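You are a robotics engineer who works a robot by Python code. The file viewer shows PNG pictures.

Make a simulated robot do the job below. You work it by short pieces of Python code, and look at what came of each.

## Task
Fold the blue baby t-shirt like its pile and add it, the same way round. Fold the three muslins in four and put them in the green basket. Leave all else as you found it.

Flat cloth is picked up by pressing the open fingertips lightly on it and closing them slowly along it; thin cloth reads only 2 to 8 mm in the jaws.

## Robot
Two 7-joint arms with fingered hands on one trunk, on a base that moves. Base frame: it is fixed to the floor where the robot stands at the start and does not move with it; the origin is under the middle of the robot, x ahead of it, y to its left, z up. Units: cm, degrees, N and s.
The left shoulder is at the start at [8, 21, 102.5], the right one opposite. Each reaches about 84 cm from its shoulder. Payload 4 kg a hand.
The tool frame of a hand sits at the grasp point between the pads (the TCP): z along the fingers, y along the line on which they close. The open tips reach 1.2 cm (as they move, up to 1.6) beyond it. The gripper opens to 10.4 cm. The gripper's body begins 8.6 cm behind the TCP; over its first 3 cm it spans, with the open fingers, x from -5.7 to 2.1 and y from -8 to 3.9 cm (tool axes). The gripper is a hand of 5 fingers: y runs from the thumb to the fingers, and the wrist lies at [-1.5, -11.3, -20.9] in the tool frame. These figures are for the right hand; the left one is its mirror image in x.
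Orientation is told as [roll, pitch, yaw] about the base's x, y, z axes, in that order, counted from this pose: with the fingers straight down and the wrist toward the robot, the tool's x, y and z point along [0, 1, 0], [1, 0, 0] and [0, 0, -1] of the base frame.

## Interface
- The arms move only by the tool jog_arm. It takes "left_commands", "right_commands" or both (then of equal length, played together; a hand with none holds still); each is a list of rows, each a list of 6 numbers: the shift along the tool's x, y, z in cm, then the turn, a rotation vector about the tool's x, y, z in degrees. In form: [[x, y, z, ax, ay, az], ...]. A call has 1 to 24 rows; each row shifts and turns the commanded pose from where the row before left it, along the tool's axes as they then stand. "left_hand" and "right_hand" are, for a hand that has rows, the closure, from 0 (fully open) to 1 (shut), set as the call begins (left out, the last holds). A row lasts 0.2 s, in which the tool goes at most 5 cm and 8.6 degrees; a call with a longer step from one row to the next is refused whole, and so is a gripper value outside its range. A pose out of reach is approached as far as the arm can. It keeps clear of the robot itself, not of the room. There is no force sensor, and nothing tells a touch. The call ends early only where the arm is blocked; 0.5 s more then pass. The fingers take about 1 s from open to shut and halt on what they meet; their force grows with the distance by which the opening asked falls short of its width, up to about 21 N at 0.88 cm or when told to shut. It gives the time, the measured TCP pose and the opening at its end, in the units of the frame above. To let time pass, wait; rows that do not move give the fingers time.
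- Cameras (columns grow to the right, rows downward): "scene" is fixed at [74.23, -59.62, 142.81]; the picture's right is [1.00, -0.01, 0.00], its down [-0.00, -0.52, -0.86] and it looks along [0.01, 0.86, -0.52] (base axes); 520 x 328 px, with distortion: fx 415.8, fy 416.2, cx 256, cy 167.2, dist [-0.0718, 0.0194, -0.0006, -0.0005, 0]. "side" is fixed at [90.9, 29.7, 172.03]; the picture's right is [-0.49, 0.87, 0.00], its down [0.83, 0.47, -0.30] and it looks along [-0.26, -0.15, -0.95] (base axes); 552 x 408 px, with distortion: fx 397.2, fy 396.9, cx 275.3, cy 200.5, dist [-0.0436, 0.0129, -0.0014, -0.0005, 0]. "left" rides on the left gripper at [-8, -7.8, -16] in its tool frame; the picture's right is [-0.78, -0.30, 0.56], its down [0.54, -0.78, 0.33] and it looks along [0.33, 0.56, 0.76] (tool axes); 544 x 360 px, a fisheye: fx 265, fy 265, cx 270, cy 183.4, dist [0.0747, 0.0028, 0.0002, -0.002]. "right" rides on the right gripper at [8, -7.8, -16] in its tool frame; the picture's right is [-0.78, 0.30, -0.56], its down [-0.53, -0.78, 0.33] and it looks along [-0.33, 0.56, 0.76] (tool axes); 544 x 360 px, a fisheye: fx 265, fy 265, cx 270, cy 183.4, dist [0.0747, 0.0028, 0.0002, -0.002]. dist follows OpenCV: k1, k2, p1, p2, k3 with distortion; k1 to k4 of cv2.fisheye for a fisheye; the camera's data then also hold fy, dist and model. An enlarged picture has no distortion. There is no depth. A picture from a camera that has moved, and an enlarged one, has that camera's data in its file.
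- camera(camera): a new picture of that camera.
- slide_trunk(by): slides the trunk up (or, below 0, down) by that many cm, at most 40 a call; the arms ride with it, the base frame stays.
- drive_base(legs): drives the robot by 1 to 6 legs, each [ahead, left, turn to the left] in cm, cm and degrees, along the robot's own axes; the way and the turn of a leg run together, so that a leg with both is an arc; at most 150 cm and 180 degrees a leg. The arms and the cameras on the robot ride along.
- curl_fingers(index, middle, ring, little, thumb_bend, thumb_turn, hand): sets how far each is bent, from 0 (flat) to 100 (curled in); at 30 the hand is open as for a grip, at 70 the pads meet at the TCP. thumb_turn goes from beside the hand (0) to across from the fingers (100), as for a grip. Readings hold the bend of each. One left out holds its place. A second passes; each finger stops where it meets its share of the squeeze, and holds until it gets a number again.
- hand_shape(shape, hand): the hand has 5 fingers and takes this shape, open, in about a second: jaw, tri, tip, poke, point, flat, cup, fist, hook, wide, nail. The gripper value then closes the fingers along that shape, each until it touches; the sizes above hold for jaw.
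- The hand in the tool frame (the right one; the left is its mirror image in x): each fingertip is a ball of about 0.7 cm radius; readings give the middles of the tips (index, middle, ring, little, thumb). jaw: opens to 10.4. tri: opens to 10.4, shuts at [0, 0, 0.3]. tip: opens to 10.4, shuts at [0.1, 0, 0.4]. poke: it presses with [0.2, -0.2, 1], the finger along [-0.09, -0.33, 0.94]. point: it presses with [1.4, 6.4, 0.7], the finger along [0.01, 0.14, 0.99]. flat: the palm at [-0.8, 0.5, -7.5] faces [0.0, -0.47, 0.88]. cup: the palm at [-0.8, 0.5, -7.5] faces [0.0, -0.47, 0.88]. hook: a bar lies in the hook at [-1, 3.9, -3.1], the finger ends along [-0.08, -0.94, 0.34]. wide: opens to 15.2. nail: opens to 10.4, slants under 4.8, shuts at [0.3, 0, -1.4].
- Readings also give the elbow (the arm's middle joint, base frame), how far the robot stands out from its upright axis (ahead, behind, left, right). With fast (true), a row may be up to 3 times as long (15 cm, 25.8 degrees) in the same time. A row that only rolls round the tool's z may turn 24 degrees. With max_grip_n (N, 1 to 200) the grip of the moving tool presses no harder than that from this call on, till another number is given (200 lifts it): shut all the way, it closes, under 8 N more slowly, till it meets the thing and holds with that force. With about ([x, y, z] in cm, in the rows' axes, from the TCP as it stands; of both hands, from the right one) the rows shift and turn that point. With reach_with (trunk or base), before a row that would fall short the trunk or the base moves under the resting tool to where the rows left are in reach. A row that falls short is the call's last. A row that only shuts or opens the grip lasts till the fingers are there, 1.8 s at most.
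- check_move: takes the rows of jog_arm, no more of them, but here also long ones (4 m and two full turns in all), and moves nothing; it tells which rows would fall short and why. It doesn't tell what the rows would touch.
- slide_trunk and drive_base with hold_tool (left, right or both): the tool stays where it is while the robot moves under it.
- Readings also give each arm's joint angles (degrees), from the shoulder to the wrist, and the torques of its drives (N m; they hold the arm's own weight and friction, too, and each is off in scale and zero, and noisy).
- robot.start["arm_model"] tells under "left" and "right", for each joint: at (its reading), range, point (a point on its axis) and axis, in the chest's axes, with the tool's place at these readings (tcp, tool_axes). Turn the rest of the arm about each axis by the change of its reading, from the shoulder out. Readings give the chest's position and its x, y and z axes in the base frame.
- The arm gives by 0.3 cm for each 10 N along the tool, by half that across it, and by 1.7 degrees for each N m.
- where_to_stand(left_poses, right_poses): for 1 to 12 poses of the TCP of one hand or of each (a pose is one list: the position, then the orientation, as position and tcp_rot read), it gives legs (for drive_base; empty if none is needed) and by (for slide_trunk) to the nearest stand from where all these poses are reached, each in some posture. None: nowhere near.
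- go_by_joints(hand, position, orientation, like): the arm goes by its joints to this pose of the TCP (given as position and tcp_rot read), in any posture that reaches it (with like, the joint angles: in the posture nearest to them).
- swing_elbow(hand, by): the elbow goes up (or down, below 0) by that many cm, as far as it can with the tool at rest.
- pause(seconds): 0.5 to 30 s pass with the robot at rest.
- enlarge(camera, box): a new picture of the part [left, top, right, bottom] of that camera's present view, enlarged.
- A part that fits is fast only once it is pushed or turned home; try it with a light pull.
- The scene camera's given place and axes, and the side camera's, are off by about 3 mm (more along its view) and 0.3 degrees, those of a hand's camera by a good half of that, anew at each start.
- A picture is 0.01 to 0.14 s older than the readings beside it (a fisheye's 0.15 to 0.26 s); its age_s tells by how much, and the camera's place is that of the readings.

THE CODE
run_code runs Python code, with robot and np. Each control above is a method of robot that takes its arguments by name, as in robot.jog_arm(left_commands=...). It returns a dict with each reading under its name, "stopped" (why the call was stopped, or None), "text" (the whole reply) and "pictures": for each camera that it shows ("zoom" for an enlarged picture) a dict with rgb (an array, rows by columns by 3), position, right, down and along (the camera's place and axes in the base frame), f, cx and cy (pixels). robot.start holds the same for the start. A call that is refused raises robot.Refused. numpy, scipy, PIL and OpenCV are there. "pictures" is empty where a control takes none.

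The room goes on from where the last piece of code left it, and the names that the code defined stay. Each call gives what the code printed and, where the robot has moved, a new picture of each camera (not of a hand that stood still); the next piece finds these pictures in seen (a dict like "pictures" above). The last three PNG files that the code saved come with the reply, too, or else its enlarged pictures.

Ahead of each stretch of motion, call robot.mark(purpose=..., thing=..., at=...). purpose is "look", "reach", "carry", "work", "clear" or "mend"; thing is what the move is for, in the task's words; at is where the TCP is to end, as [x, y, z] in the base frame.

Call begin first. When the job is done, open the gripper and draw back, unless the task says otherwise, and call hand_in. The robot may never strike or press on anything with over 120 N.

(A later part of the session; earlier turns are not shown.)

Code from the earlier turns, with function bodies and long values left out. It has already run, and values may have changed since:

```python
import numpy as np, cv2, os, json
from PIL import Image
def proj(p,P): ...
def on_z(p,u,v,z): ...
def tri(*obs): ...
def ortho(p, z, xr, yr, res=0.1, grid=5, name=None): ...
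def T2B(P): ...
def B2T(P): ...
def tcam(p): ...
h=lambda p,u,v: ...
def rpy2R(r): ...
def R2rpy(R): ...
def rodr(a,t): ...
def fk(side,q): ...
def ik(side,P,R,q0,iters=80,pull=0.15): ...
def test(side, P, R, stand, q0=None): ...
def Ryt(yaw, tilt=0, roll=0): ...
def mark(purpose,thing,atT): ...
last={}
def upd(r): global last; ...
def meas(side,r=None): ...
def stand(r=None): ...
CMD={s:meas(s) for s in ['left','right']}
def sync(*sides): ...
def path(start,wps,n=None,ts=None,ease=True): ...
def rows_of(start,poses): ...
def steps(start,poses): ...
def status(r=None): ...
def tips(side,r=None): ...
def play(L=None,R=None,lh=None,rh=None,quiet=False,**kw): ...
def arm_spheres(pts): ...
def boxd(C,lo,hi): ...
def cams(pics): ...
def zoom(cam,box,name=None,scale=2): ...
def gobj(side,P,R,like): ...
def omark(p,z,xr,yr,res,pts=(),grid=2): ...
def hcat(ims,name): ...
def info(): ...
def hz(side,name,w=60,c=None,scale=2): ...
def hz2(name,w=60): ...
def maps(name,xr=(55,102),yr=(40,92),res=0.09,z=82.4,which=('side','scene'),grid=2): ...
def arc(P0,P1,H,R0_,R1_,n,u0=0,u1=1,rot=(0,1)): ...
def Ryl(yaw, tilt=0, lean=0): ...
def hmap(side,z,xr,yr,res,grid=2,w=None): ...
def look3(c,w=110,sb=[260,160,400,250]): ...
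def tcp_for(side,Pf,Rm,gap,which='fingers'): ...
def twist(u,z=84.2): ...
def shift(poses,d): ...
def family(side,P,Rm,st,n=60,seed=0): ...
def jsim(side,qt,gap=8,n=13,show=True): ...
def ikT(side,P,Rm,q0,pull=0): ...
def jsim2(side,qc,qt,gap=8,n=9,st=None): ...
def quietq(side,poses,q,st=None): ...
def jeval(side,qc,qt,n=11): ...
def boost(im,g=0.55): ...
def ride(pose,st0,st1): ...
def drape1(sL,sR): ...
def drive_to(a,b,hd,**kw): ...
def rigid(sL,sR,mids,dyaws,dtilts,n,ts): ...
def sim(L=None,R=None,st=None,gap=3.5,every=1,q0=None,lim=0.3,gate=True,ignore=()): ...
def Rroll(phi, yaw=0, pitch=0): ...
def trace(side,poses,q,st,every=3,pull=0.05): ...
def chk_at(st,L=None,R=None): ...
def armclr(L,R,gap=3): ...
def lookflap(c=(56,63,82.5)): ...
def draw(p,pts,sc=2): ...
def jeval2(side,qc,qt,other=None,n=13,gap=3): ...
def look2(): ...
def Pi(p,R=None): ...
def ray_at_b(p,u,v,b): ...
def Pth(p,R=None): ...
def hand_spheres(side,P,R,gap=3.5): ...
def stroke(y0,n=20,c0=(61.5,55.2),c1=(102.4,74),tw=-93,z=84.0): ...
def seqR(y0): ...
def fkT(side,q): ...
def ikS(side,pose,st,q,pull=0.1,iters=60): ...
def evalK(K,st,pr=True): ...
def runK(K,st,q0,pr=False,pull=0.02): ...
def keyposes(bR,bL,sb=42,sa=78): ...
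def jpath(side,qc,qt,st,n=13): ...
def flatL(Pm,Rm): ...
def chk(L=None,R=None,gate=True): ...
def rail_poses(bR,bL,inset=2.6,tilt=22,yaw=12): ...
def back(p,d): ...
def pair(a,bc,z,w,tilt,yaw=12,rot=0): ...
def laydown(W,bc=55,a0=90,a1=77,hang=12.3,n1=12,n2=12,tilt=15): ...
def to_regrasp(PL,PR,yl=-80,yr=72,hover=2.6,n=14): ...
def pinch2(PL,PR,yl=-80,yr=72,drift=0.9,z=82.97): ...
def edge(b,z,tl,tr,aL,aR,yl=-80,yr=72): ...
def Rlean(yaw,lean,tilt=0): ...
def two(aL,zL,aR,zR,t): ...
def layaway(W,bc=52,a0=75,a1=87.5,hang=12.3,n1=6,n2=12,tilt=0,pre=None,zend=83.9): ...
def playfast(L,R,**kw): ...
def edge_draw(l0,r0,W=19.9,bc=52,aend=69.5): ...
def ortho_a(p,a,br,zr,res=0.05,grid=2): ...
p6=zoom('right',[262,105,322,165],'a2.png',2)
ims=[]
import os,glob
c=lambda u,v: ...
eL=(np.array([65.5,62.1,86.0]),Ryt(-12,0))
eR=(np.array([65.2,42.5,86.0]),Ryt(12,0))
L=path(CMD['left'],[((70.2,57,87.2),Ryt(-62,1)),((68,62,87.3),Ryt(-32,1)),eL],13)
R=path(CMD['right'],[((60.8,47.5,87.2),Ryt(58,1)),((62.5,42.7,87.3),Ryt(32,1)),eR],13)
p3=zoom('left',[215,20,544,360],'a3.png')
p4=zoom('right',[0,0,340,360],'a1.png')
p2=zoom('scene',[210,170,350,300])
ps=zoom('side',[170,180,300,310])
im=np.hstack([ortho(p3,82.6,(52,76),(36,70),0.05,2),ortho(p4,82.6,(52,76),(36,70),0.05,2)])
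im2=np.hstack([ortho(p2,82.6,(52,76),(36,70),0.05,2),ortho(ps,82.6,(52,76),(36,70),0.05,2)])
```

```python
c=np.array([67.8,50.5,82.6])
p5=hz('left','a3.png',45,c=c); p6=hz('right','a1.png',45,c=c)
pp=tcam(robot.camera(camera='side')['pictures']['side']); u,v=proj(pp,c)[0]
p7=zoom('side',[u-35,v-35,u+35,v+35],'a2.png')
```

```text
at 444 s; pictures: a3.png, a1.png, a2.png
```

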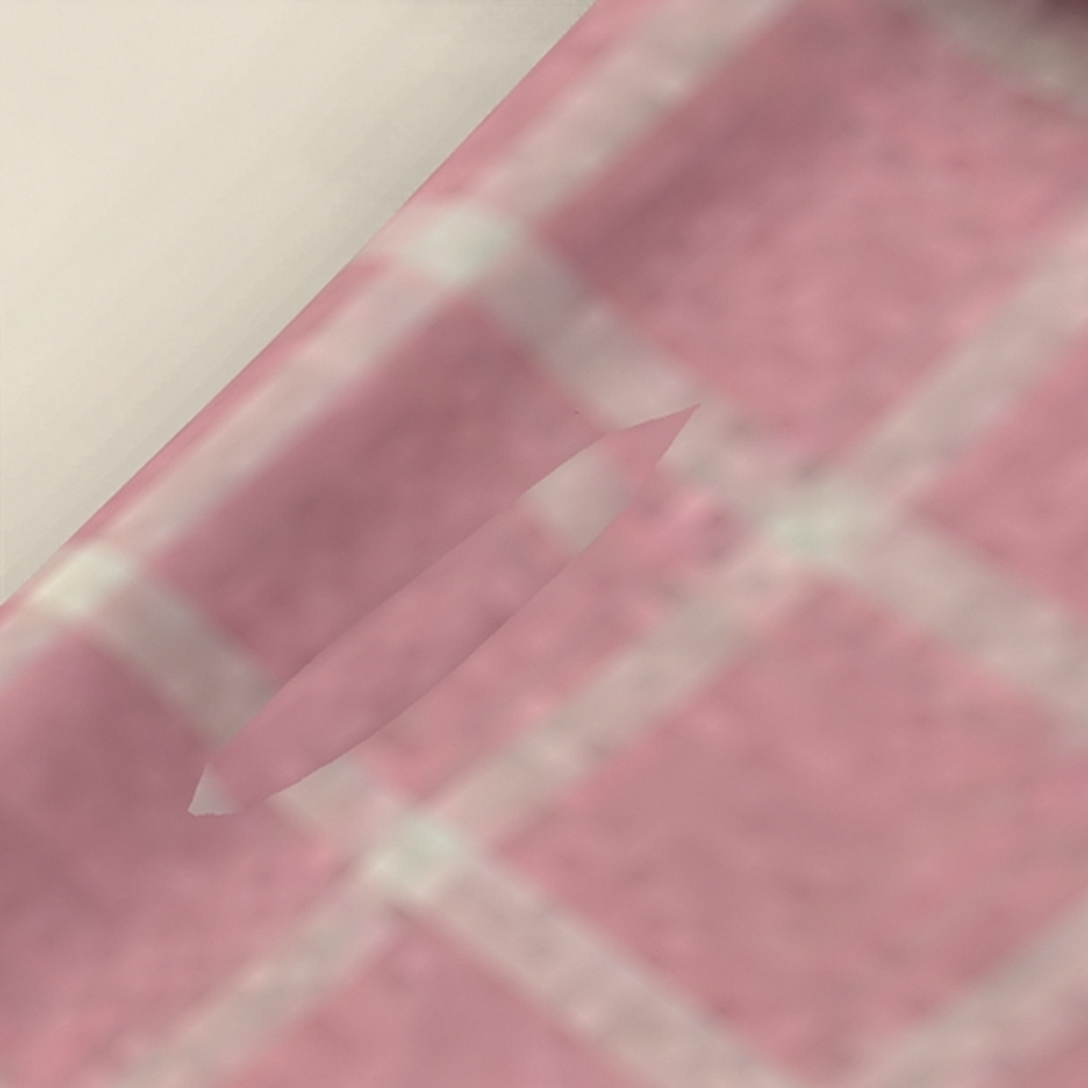

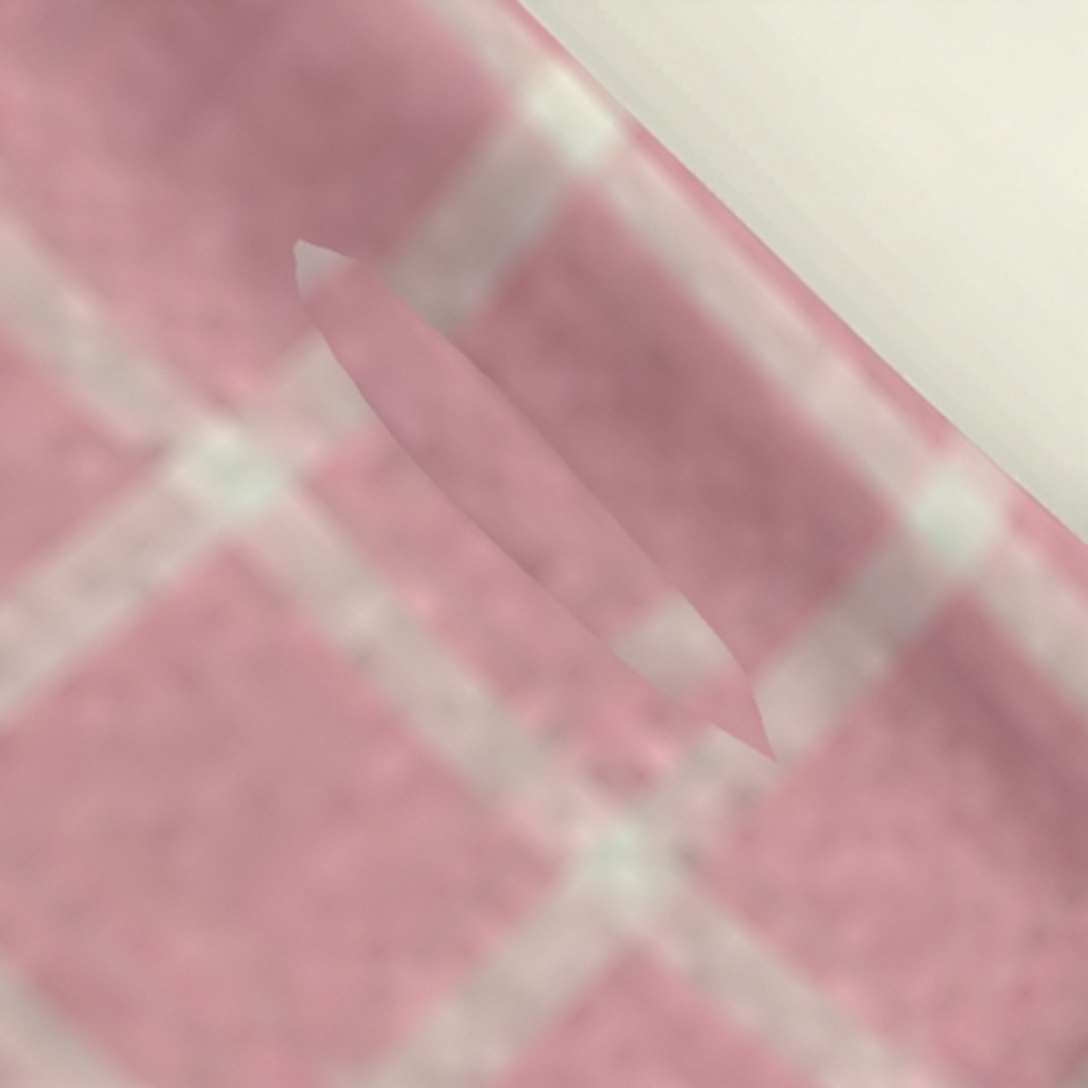

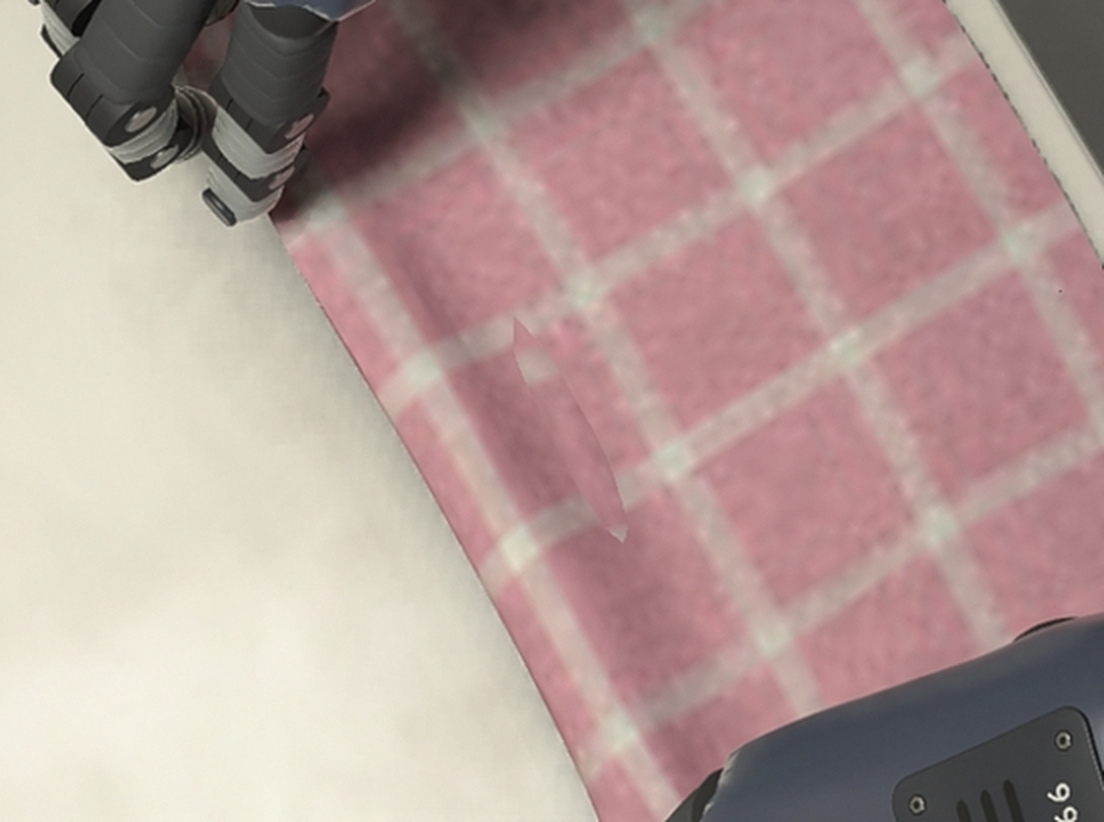

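```python
mark('mend','pink muslin',(65.4,62.0,84.0))
upd(robot.hand_shape(shape='wide',hand='left')); upd(robot.hand_shape(shape='wide',hand='right'))
print(np.array(last['left_fingertips']),np.array(last['right_fingertips']),last['left_bend'],last['right_bend'])
eL=(np.array([65.4,62.0,84.3]),Ryt(-12,0)); eR=(np.array([65.05,42.7,84.3]),Ryt(12,0))
L=path(CMD['left'],[eL],4); R=path(CMD['right'],[eR],4)
sim(L,R,gap=10.4)
play(L,R,lh=0.17,rh=0.17,max_grip_n=7)
print(np.array(last['left_fingertips']),np.array(last['right_fingertips']),last['left_bend'],last['right_bend'])
print(tips('left').round(1),tips('right').round(1))
```

```text
[[-0.6  8.3 -1.3]
 [ 1.1  8.3 -1.3]
 [ 2.8  8.4 -1.7]
 [ 4.6  7.8 -3.8]
 [-0.  -8.4 -1.5]] [[ 0.6  8.2 -1.3]
 [-1.   8.2 -1.3]
 [-2.8  7.9 -1.3]
 [-4.5  7.5 -3.4]
 [ 0.4 -8.5 -1.4]] [14.0, 16.0, 13.0, 0.0, 0.0, 100.0] [15.0, 16.0, 17.0, 4.0, 0.0, 83.0]
{'left table': (4.4, 3), 'right table': (4.4, 3), 'right basket': (5.0, 2), 'arms': (0.9, 3)} {'left': array([ 53.,  33., -65.,  81.,  30., -59.,  -1.]), 'right': array([  6.,  49., -75.,  68.,  17., -62.,  54.])}
t 447.1 stopped None stand [  9.9  38.1   0.  126.2]
 left: P [65.4  61.98 84.37] rpy [ -0.2  -0.3 -12. ] err [ 0.   -0.02  0.07] 0.4 gap 12.71 q [ 53.  33. -65.  82.  30. -59.  -1.] elb [ 25.3  72.2 100.8]
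 right: P [64.9  42.57 84.11] rpy [-0.1  0.2 11.9] err [-0.15 -0.13 -0.19] 0.2 gap 12.65 q [  7.  49. -76.  68.  18. -62.  55.] elb [ 39.4  12.3 106.2]
[[-0.7  6.8 -0.4]
 [ 1.1  7.  -0.1]
 [ 2.7  7.1 -0.8]
 [ 4.3  6.9 -2.8]
 [ 0.1 -7.  -0.4]] [[ 0.6  6.9 -0.3]
 [-1.   6.9 -0.2]
 [-2.8  7.1 -0.6]
 [-4.3  6.7 -2.7]
 [ 0.1 -7.  -0.4]] [25.0, 24.0, 23.0, 15.0, 0.0, 100.0] [25.0, 25.0, 22.0, 16.0, 0.0, 100.0]
[[72.  59.9 84.8]
 [72.4 61.6 84.5]
 [72.9 63.2 85.1]
 [73.  64.8 87.1]
 [58.6 63.5 84.7]] [[71.5 44.6 84.4]
 [71.9 43.  84.2]
 [72.5 41.3 84.6]
 [72.3 39.7 86.8]
 [58.1 41.2 84.5]]
at 447 s; pictures: scene, right, left, side
```

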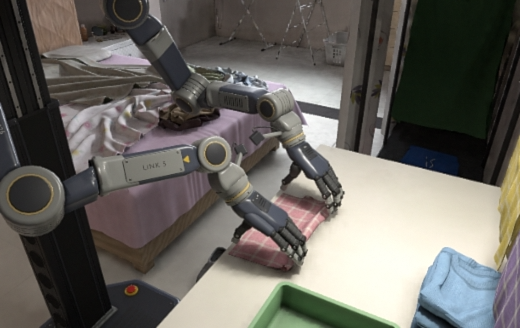

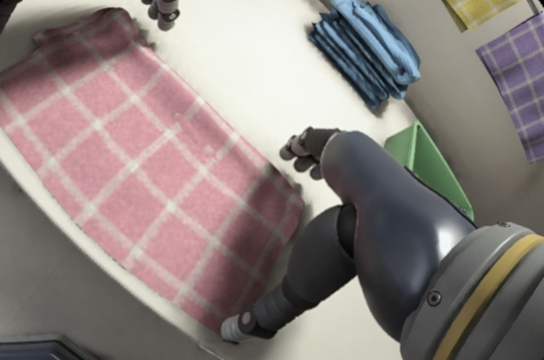

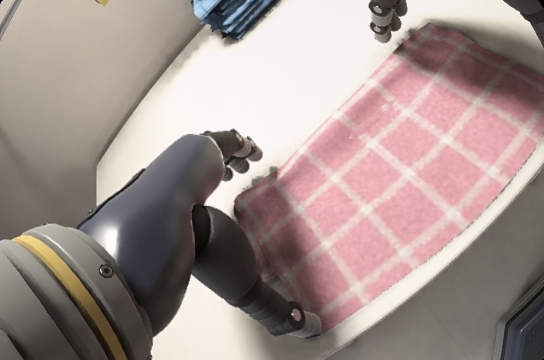

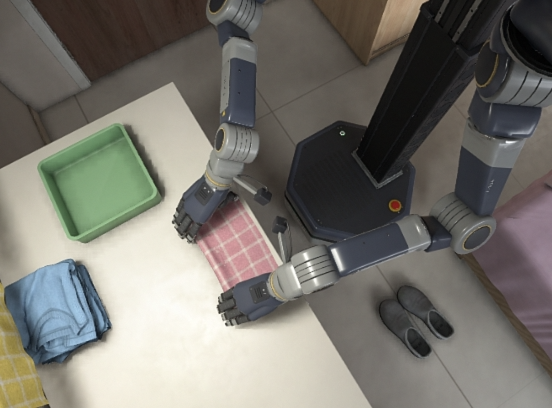

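```python
RL,RR=Ryt(-12,1),Ryt(12,1)
PL=np.array([65.5,62.0,82.42]); PR=np.array([65.3,42.7,82.55])
play(path(CMD['left'],[(PL,RL)],4),path(CMD['right'],[(PR,RR)],4),quiet=True)
print(tips('left').round(1),tips('right').round(1))
PL=PL+[1.0,0.2,0.5]; PR=PR+[1.0,-0.2,0.5]
play(path(CMD['left'],[(PL,RL)],2)+[(PL,RL)],path(CMD['right'],[(PR,RR)],2)+[(PR,RR)],lh=0.30,rh=0.30,max_grip_n=5,quiet=True)
print(tips('left').round(1),tips('right').round(1))
PL=PL+[1.2,0.25,0.05]; PR=PR+[0.4,-0.1,0.0]
play(path(CMD['left'],[(PL,RL)],2)+[(PL,RL)],path(CMD['right'],[(PR,RR)],2)+[(PR,RR)],lh=0.46,rh=0.355)
print(tips('left').round(1),tips('right').round(1))
p3=zoom('left',[215,20,544,360],'a3.png')
p4=zoom('right',[0,0,340,360],'a1.png')
p2=zoom('scene',[220,180,340,285],'a2.png')
```

```text
[[72.3 59.9 83.1]
 [72.5 61.5 82.9]
 [73.  63.  83.5]
 [73.1 64.7 85.5]
 [58.5 63.4 82.9]] [[71.9 44.7 82.8]
 [72.3 43.1 82.6]
 [72.8 41.4 83. ]
 [72.6 39.8 85.2]
 [58.4 41.3 82.8]]
[[71.7 60.3 82.9]
 [72.4 61.8 82.8]
 [72.2 63.6 83.2]
 [72.6 65.1 84.9]
 [60.3 63.4 82.9]] [[71.6 44.2 82.7]
 [72.5 42.6 82.9]
 [72.4 40.9 83.1]
 [72.7 39.3 85. ]
 [60.9 41.1 82.7]]
t 450.7 stopped None stand [  9.6  38.    0.  126.2]
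 left: P [67.51 62.39 83.11] rpy [ -0.1  -1.  -11.9] err [-0.19 -0.06  0.14] 0.1 gap 9.03 q [ 50.  36. -65.  75.  33. -54.  -1.] elb [ 27.1  73.2 101.2]
 right: P [66.64 42.34 83.17] rpy [ 0.2 -0.8 12. ] err [-0.06 -0.06  0.12] 0.3 gap 9.86 q [  6.  50. -77.  64.  19. -57.  55.] elb [ 40.   12.7 106.6]
[[71.9 60.8 82.7]
 [72.7 62.4 82.8]
 [72.6 64.  83.2]
 [73.1 65.6 84.5]
 [62.4 63.4 82.6]] [[71.7 43.9 82.9]
 [72.7 42.6 82.8]
 [72.3 40.7 83.3]
 [72.4 39.2 84.7]
 [61.2 41.3 82.7]]
at 451 s; pictures: scene, right, left, side, a3.png, a1.png, a2.png
```

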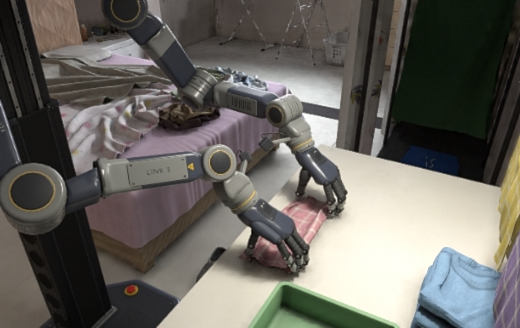

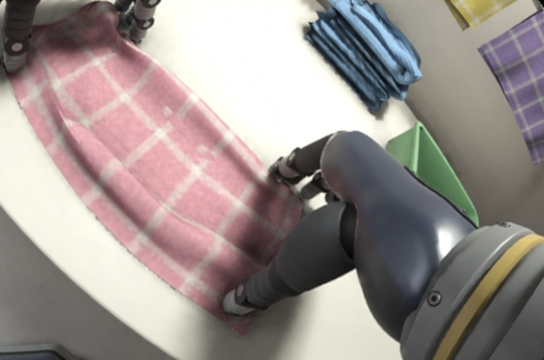

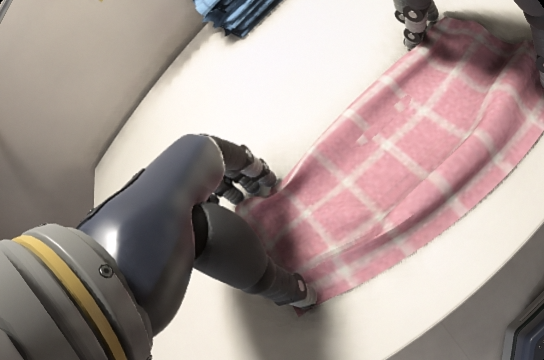

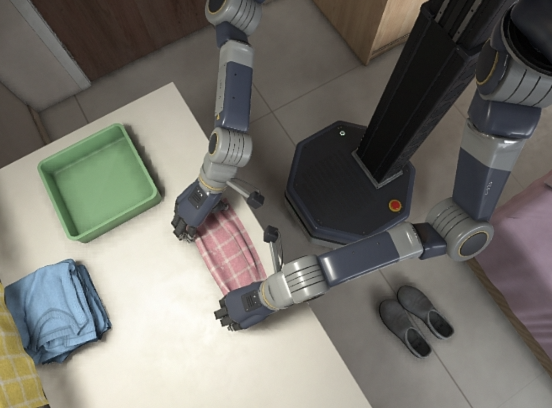

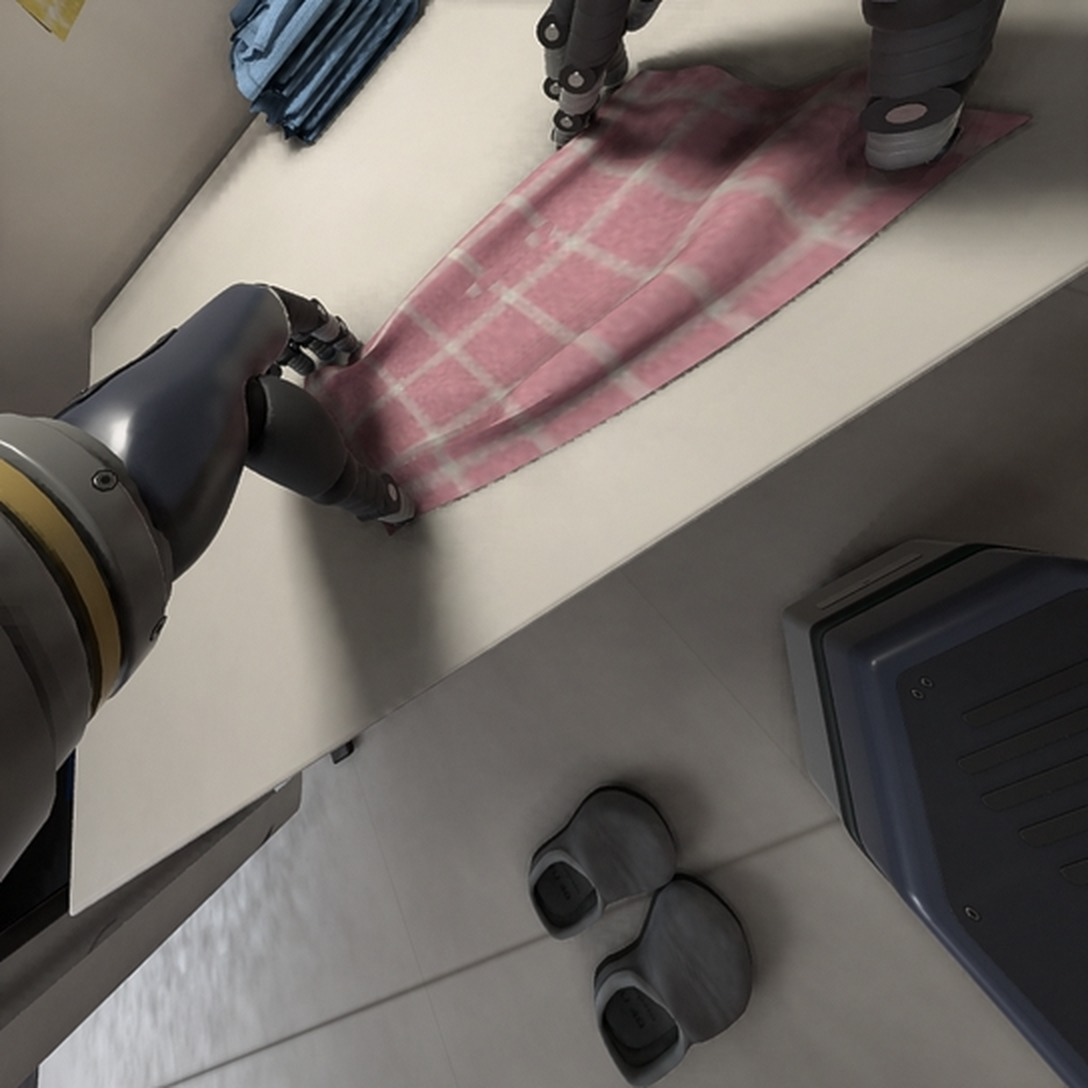

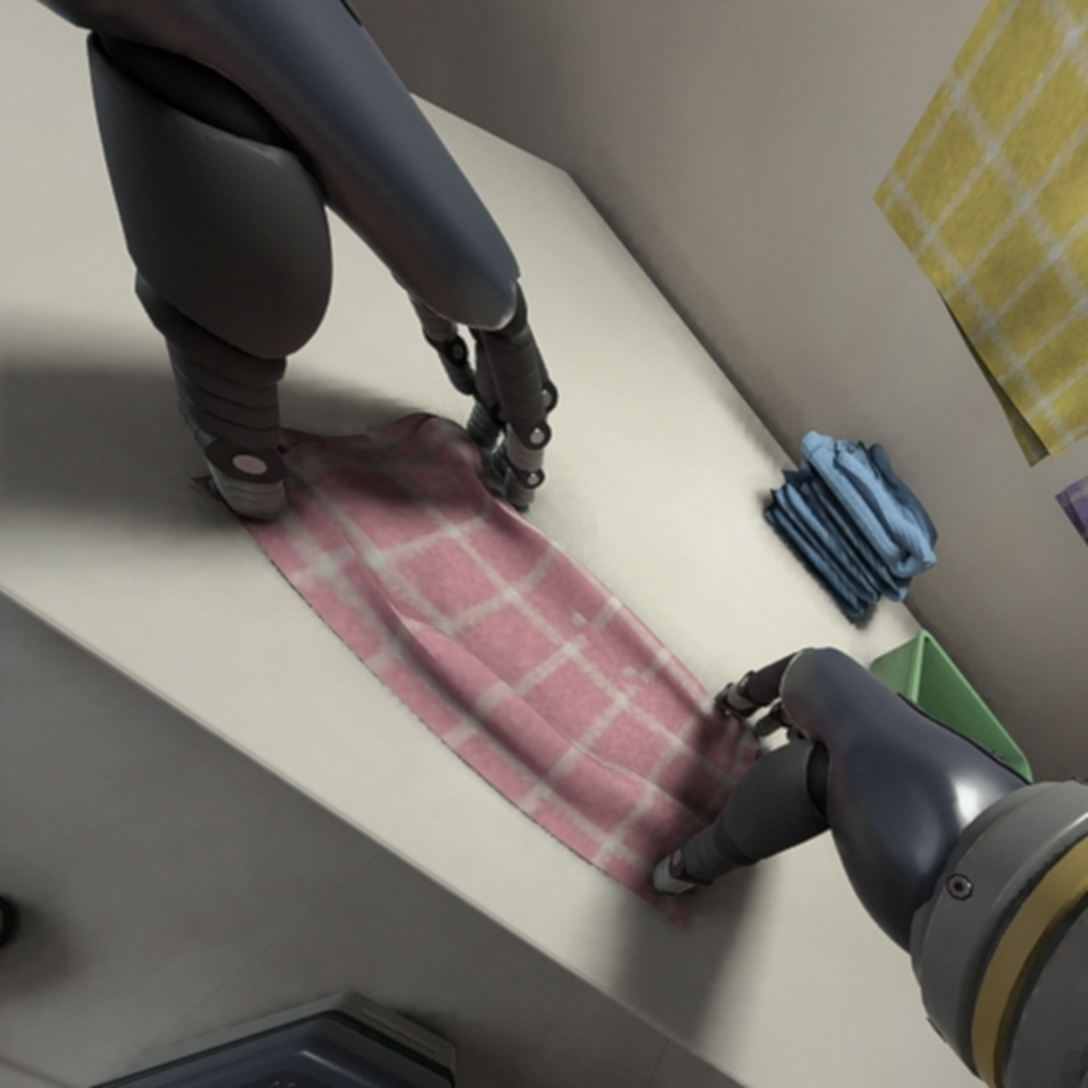

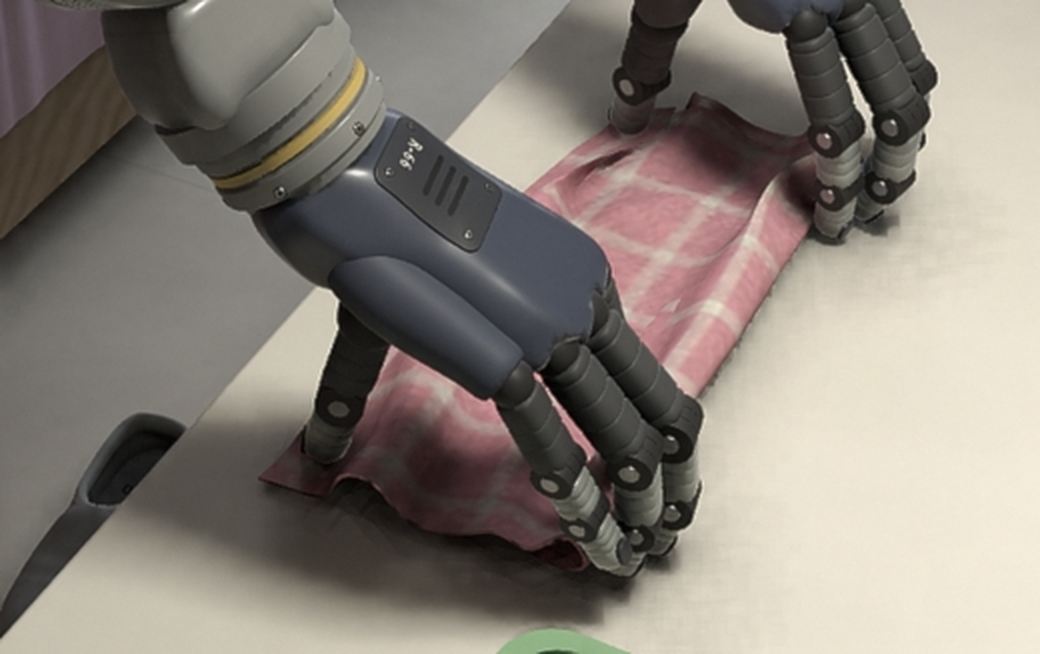

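```python
p5=zoom('scene',[245,240,295,280],'a2.png')
p6=zoom('scene',[278,186,322,222],'a3.png')
ps=zoom('side',[170,180,300,310])
im=np.hstack([ortho(p3,82.8,(52,76),(36,70),0.05,2),ortho(p4,82.8,(52,76),(36,70),0.05,2)]); im2=np.hstack([ortho(p2,82.8,(52,76),(36,70),0.05,2),ortho(ps,82.8,(52,76),(36,70),0.05,2)]); Image.fromarray(np.vstack([im,im2])).save('o.png')
```

```text
at 451 s; pictures: a2.png, a3.png, o.png
```

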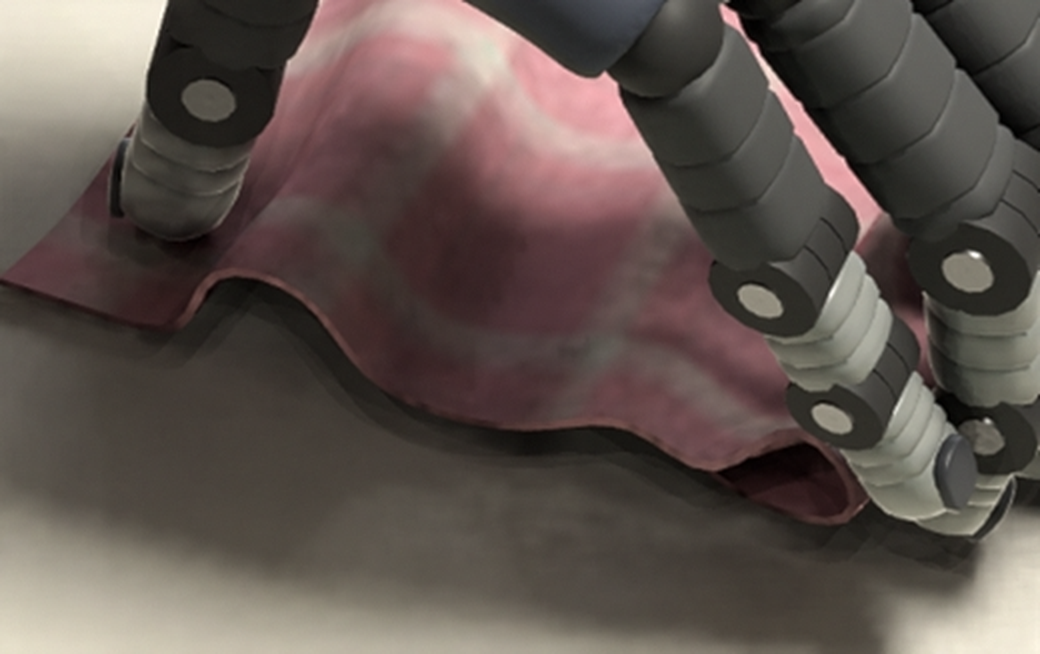

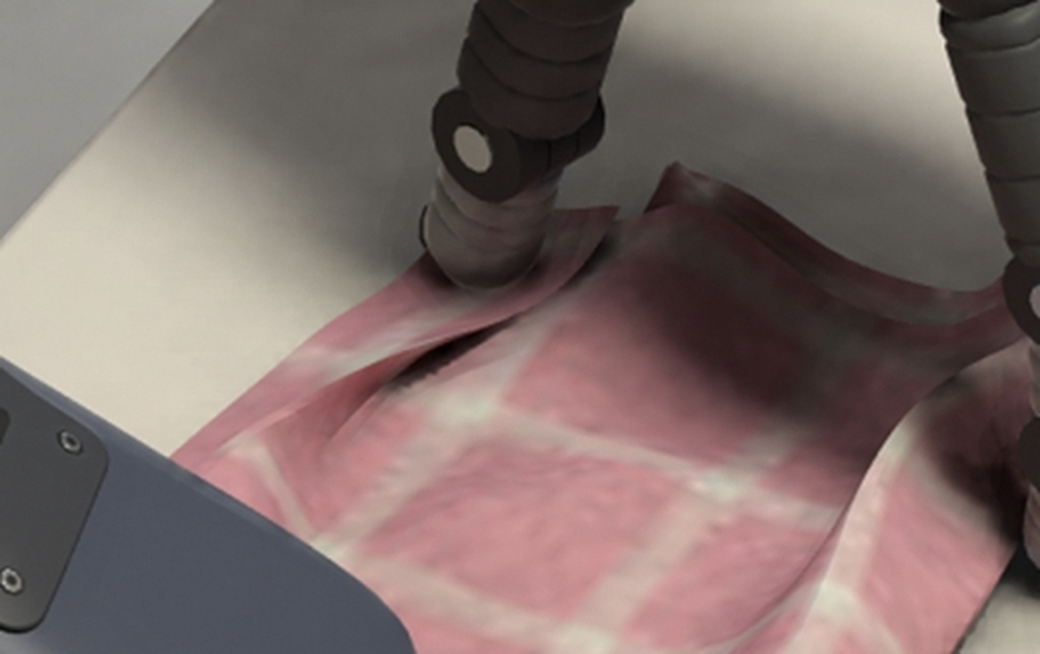

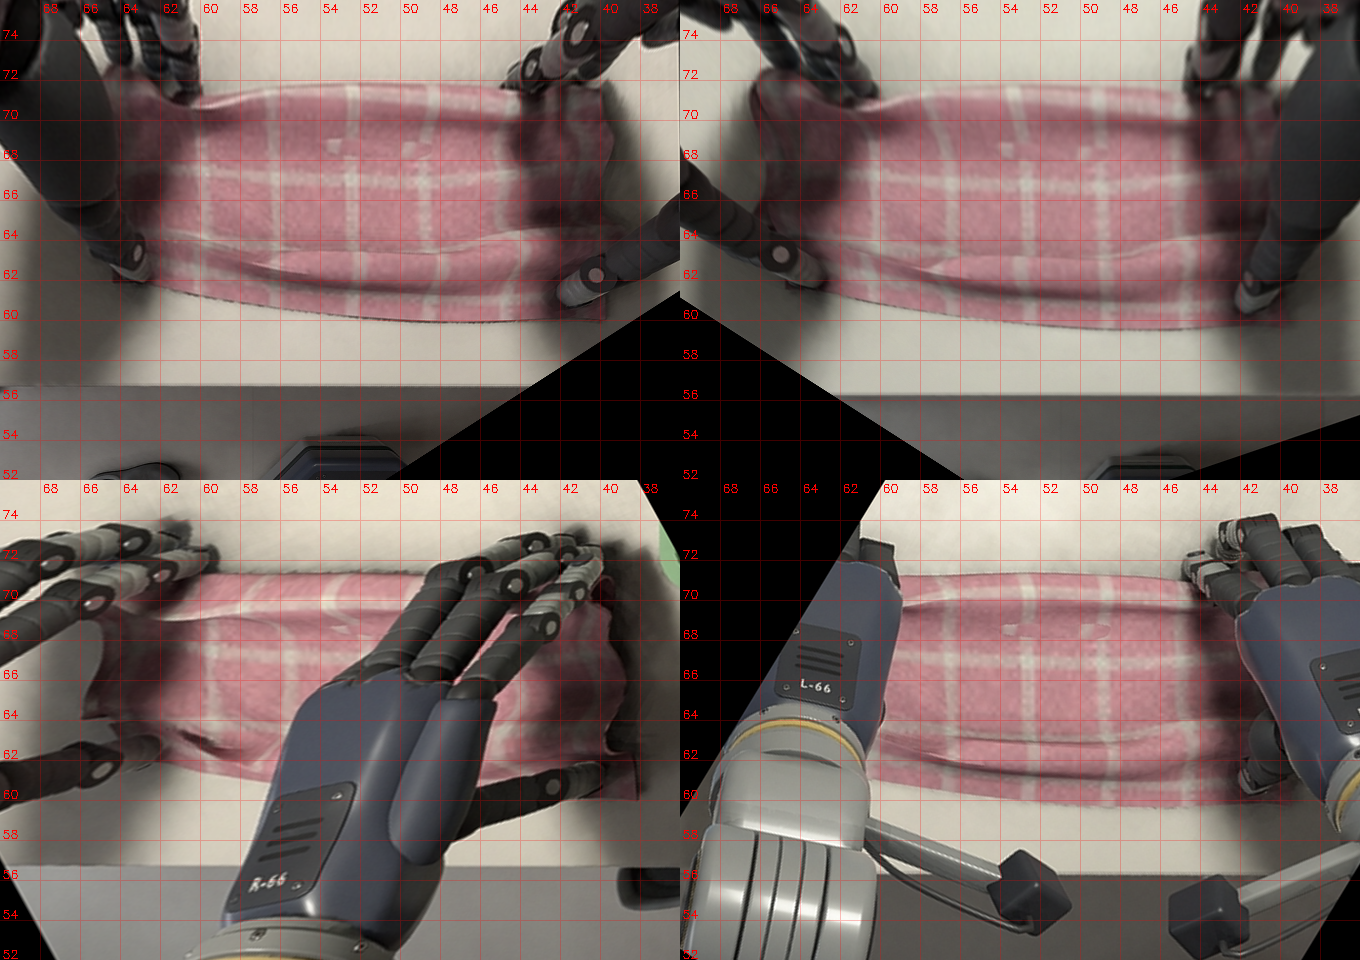

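```python
def about(pose,pt_tool,R2,shift=(0,0,0)):
    P,Rm=pose; c=P+Rm@pt_tool+np.array(shift,float); return (c-R2@pt_tool,R2)
thL=np.array(last['left_fingertips'][4]); thR=np.array(last['right_fingertips'][4]); print(thL,thR)
thL=np.array([0,-5.2,0.35]); thR=np.array([0,-5.7,0.3])
l0,r0=CMD['left'],CMD['right']
L=[about(l0,thL,Ryt(-12,1+10*min(1,u*3)),(-5.2*s,0,0)) for u,s in zip(np.linspace(1/9,1,9),[0,0.02,0.08,0.22,0.42,0.62,0.8,0.93,1])]
R=[about(r0,thR,Ryt(12,1+10*min(1,u*3)),(-4.0*s,0,0)) for u,s in zip(np.linspace(1/9,1,9),[0,0.02,0.08,0.22,0.42,0.62,0.8,0.93,1])]
sim(L,R,gap=9.5); chk(L,R)
mark('mend','pink muslin',L[-1][0])
play(L,R)
print(tips('left').round(1),tips('right').round(1))
p3=zoom('left',[215,20,544,360],'a3.png')
p4=zoom('right',[0,0,340,360])
p2=zoom('scene',[200,170,320,280],'a2.png'); ps=zoom('side',[170,180,300,310])
def four(z=82.5,ar=(50,74),br=(36,70)):
    im=np.hstack([ortho(p3,z,ar,br,0.05,2),ortho(p4,z,ar,br,0.05,2)]); im2=np.hstack([ortho(p2,z,ar,br,0.05,2),ortho(ps,z,ar,br,0.05,2)]); Image.fromarray(np.vstack([im,im2])).save('o.png')
four(82.2)
```

```text
[-0.  -5.2  0.5] [ 0.1 -5.6  0.4]
{'left table': (2.8, 2), 'right table': (3.0, 0), 'right basket': (4.5, 2), 'arms': (2.2, 0)} {'left': array([ 68.,  15., -63.,  90.,  28., -50., -20.]), 'right': array([ 13.,  37., -79.,  78.,  -4., -59.,  62.])}
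every row is in reach
t 453.2 stopped None stand [  9.7  37.8   0.  126. ]
 left: P [62.19 62.42 84.15] rpy [  0.1 -10.9 -11.8] err [-0.16 -0.06  0.28] 0.3 gap 8.14 q [ 72.  17. -70.  91.  28. -50. -17.] elb [18.1 67.2 96.9]
 right: P [62.62 42.09 84.13] rpy [ -0.1 -10.8  11.9] err [ 0.08 -0.28  0.1 ] 0.3 gap 9.47 q [ 15.  40. -84.  79.  -2. -60.  65.] elb [ 35.9  10.3 103.5]
[[66.8 60.9 84.6]
 [67.1 62.6 84.7]
 [67.4 64.2 85.1]
 [67.4 65.7 86.5]
 [57.5 63.4 82.9]] [[67.8 43.7 84.7]
 [68.4 42.2 84.8]
 [68.6 40.6 85.2]
 [68.6 38.9 87. ]
 [57.1 40.9 82.8]]
at 453 s; pictures: scene, right, left, side, a3.png, a2.png, o.png
```

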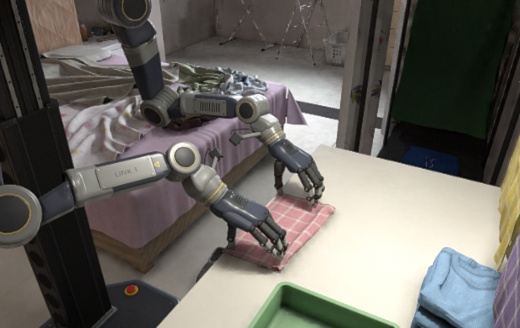

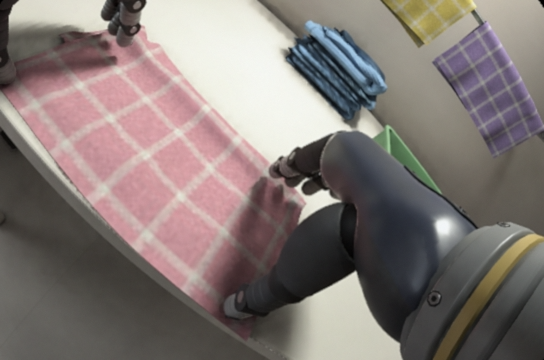

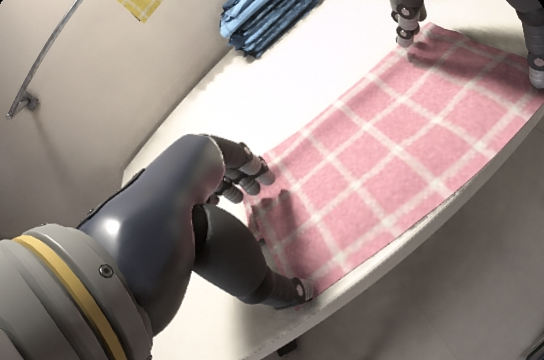

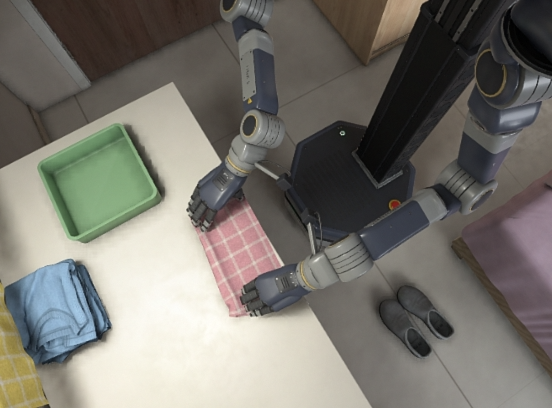

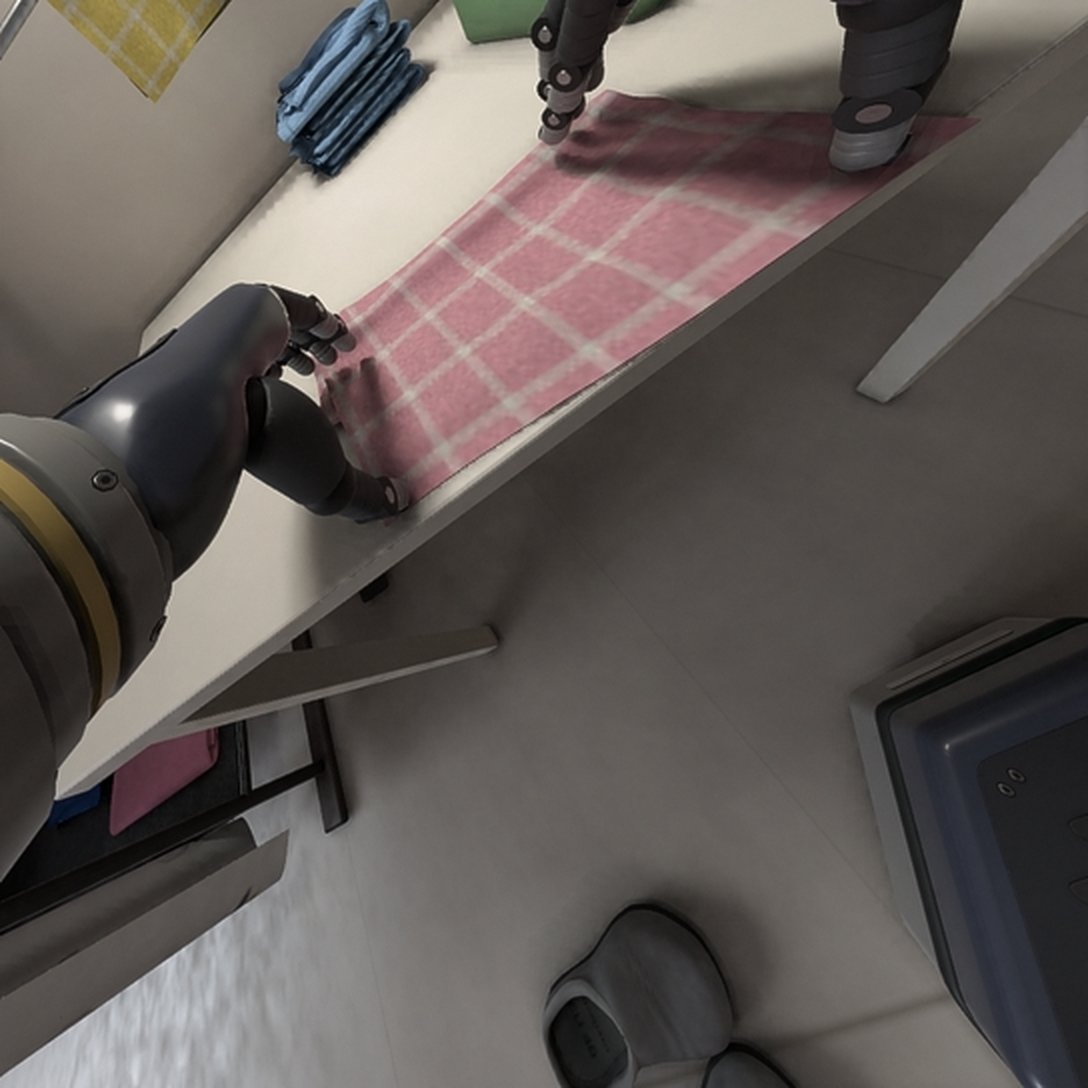

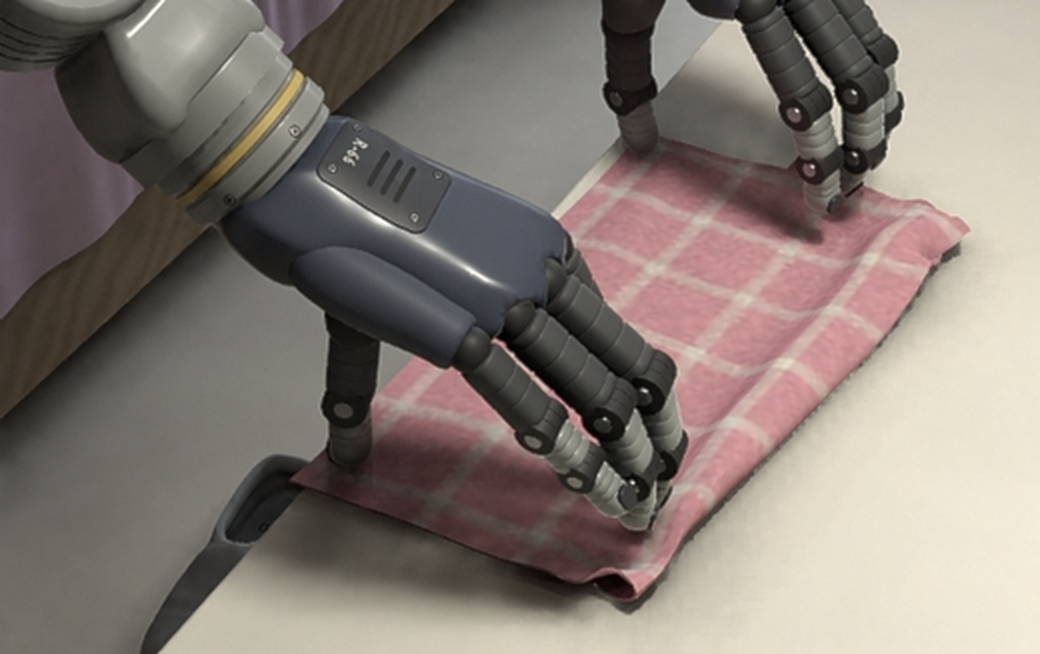

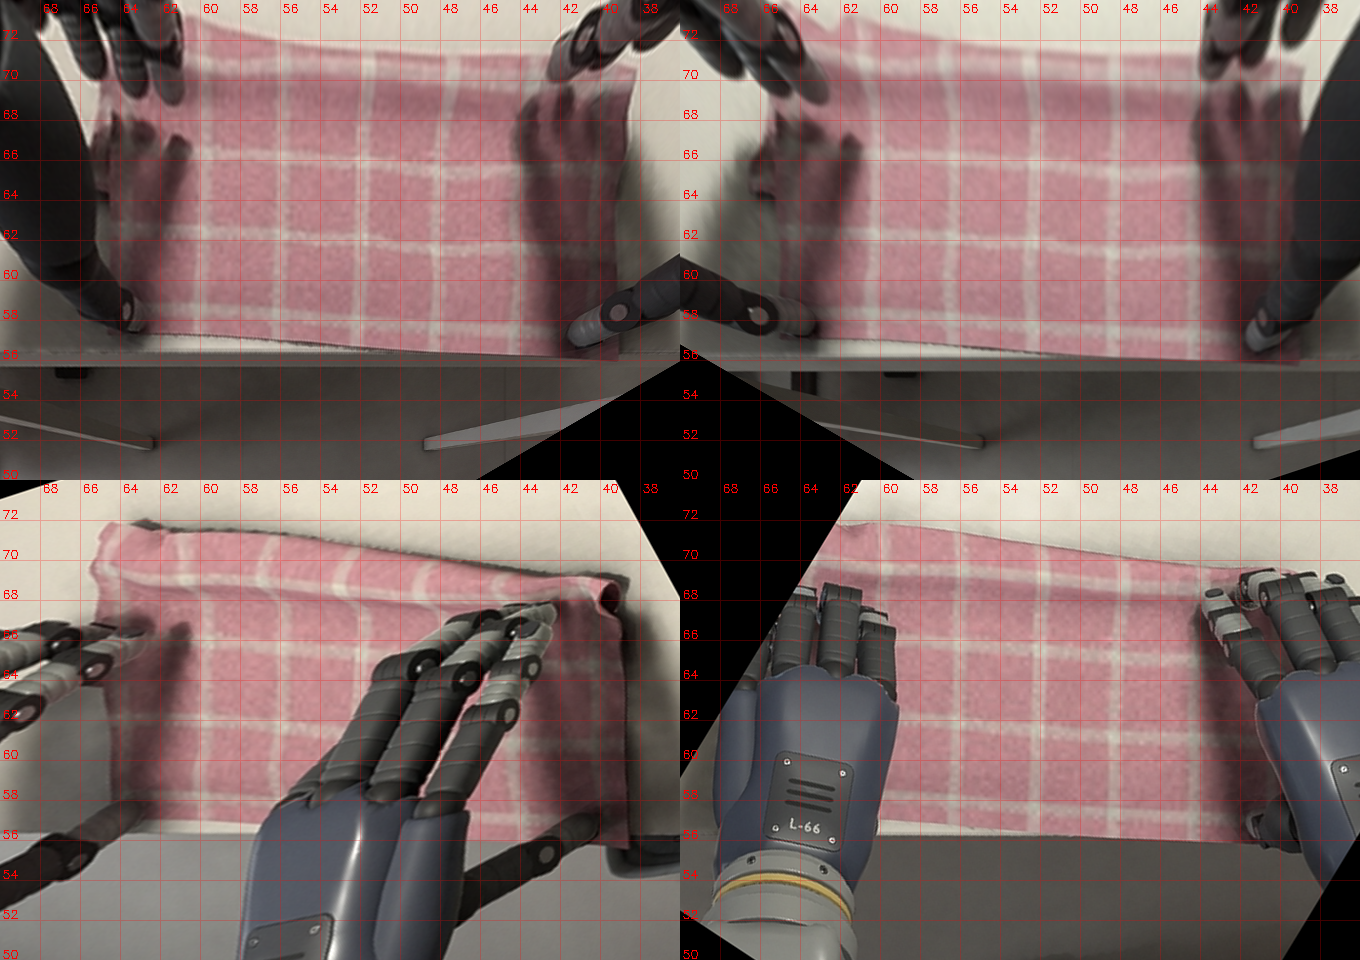

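```python
l0,r0=CMD['left'],CMD['right']
def drag_back(p0,th,yaw,d):
    a=about(p0,th,Ryt(yaw,1.5),(0,0,0.15)); b=(a[0]+[-d,0,0],a[1])
    A=path(p0,[a],3); return A+path(a,[b],5)
L=drag_back(l0,thL,-12,3.2); R=drag_back(r0,thR,12,2.0)
for X,s,f in ((L,'L',np.array([1.1,5.0,0.4])),(R,'R',np.array([-1.1,5.7,0.4]))):
    print(s,[(p[0]+p[1]@f).round(1) for p in X[2::5]])
q=sim(L,R,gap=9.5,gate=False)
for tilt in (35,45):
    L2=path(L[-1],[(L[-1][0]+[-1.5,0,3],Ryt(-12,12)),((51.5,61.5,85),Ryt(-12,tilt-8)),((54.0,61.8,81.5),Ryt(-12,tilt))],12)
    R2=path(R[-1],[(R[-1][0]+[-1.5,0,3],Ryt(12,12)),((51.5,42.5,85),Ryt(12,tilt-8)),((54.0,42.3,81.5),Ryt(12,tilt))],12)
    q2=sim(L2,R2,gap=4,q0=q,gate=False)
    L3=path(L2[-1],[((62,61.8,92),Ryt(-12,25)),((69,61.8,93),Ryt(-12,15))],10); R3=path(R2[-1],[((62,42.3,92),Ryt(12,25)),((69,42.3,93),Ryt(12,15))],10)
    sim(L3,R3,gap=1,q0=q2,gate=False)
print(robot.start['arm_model']['left'])
```

```text
L [array([67.6, 62.5, 82.9]), array([64.4, 62.5, 82.9])]
R [array([68.5, 42.5, 83. ]), array([66.5, 42.5, 83. ])]
{'left table': (2.9, 0), 'right table': (3.1, 0), 'right basket': (5.7, 2), 'arms': (1.8, 2)} {'left': array([ 66.,  15., -63.,  92.,  24., -62., -15.]), 'right': array([ 10.,  41., -77.,  77.,   8., -65.,  57.])}
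{'left table': (3.2, 11), 'right table': (3.2, 11), 'right basket': (7.9, 0), 'arms': (2.2, 0)} {'left': array([ 60., -20., -19.,  92.,  73., -49., -96.]), 'right': array([  40.,   20., -115.,   83.,  -59.,  -57.,   97.])}
{'left table': (4.3, 0), 'right table': (4.3, 0), 'right basket': (6.8, 9), 'arms': (2.8, 9)} {'left': array([ 40.,  26., -37.,  89.,  27., -59., -13.]), 'right': array([  7.,  45., -65.,  77.,   2., -62.,  51.])}
{'left table': (3.5, 11), 'right margin': (23.7, 9), 'right table': (3.5, 11), 'arms': (2.2, 0)} {'left': array([  61.,  -19.,  -17.,   85.,   91.,  -54., -113.]), 'right': array([  37.,   21., -119.,   76.,  -73.,  -63.,  112.])}
{'left table': (4.4, 0), 'right table': (4.4, 0), 'right basket': (6.8, 9), 'arms': (2.8, 9)} {'left': array([ 38.,  25., -35.,  89.,  27., -59., -14.]), 'right': array([  7.,  46., -65.,  77.,   3., -62.,  51.])}
{'at': [53.85, 84.38, -35.68, 104.21, 68.07, -115.37, 31.22], 'range': [[-107.0, 107.0], [-66.0, 124.0], [-147.0, 147.0], [2.0, 147.0], [-164.0, 164.0], [-115.0, 115.0], [-172.0, 172.0]], 'point': [[7.7, 20.87, 7.06], [7.72, 20.88, 0.06], [13.01, 28.11, -0.8], [24.31, 45.55, -4.42], [26.33, 39.62, 3.12], [33.59, 30.05, 19.61], [37.83, 30.06, 14.04]], 'axis': [[-0.0027, -0.0012, 1.0], [0.8075, -0.5899, 0.0015], [-0.5874, -0.8037, 0.0953], [0.6238, -0.5246, -0.5793], [-0.3557, 0.4694, -0.8082], [-0.4125, -0.8548, -0.3149], [-0.6053, -0.0011, 0.796]], 'slides': [False, False, False, False, False, False, False], 'tcp': [45.03, 28.58, -1.27], 'tool_axes': [[0.0, 1.0, 0.0014], [1.0, 0.0, 0.0044], [0.0044, 0.0014, -1.0]]}
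at 453 s; pictures: none, as the robot has not moved
```

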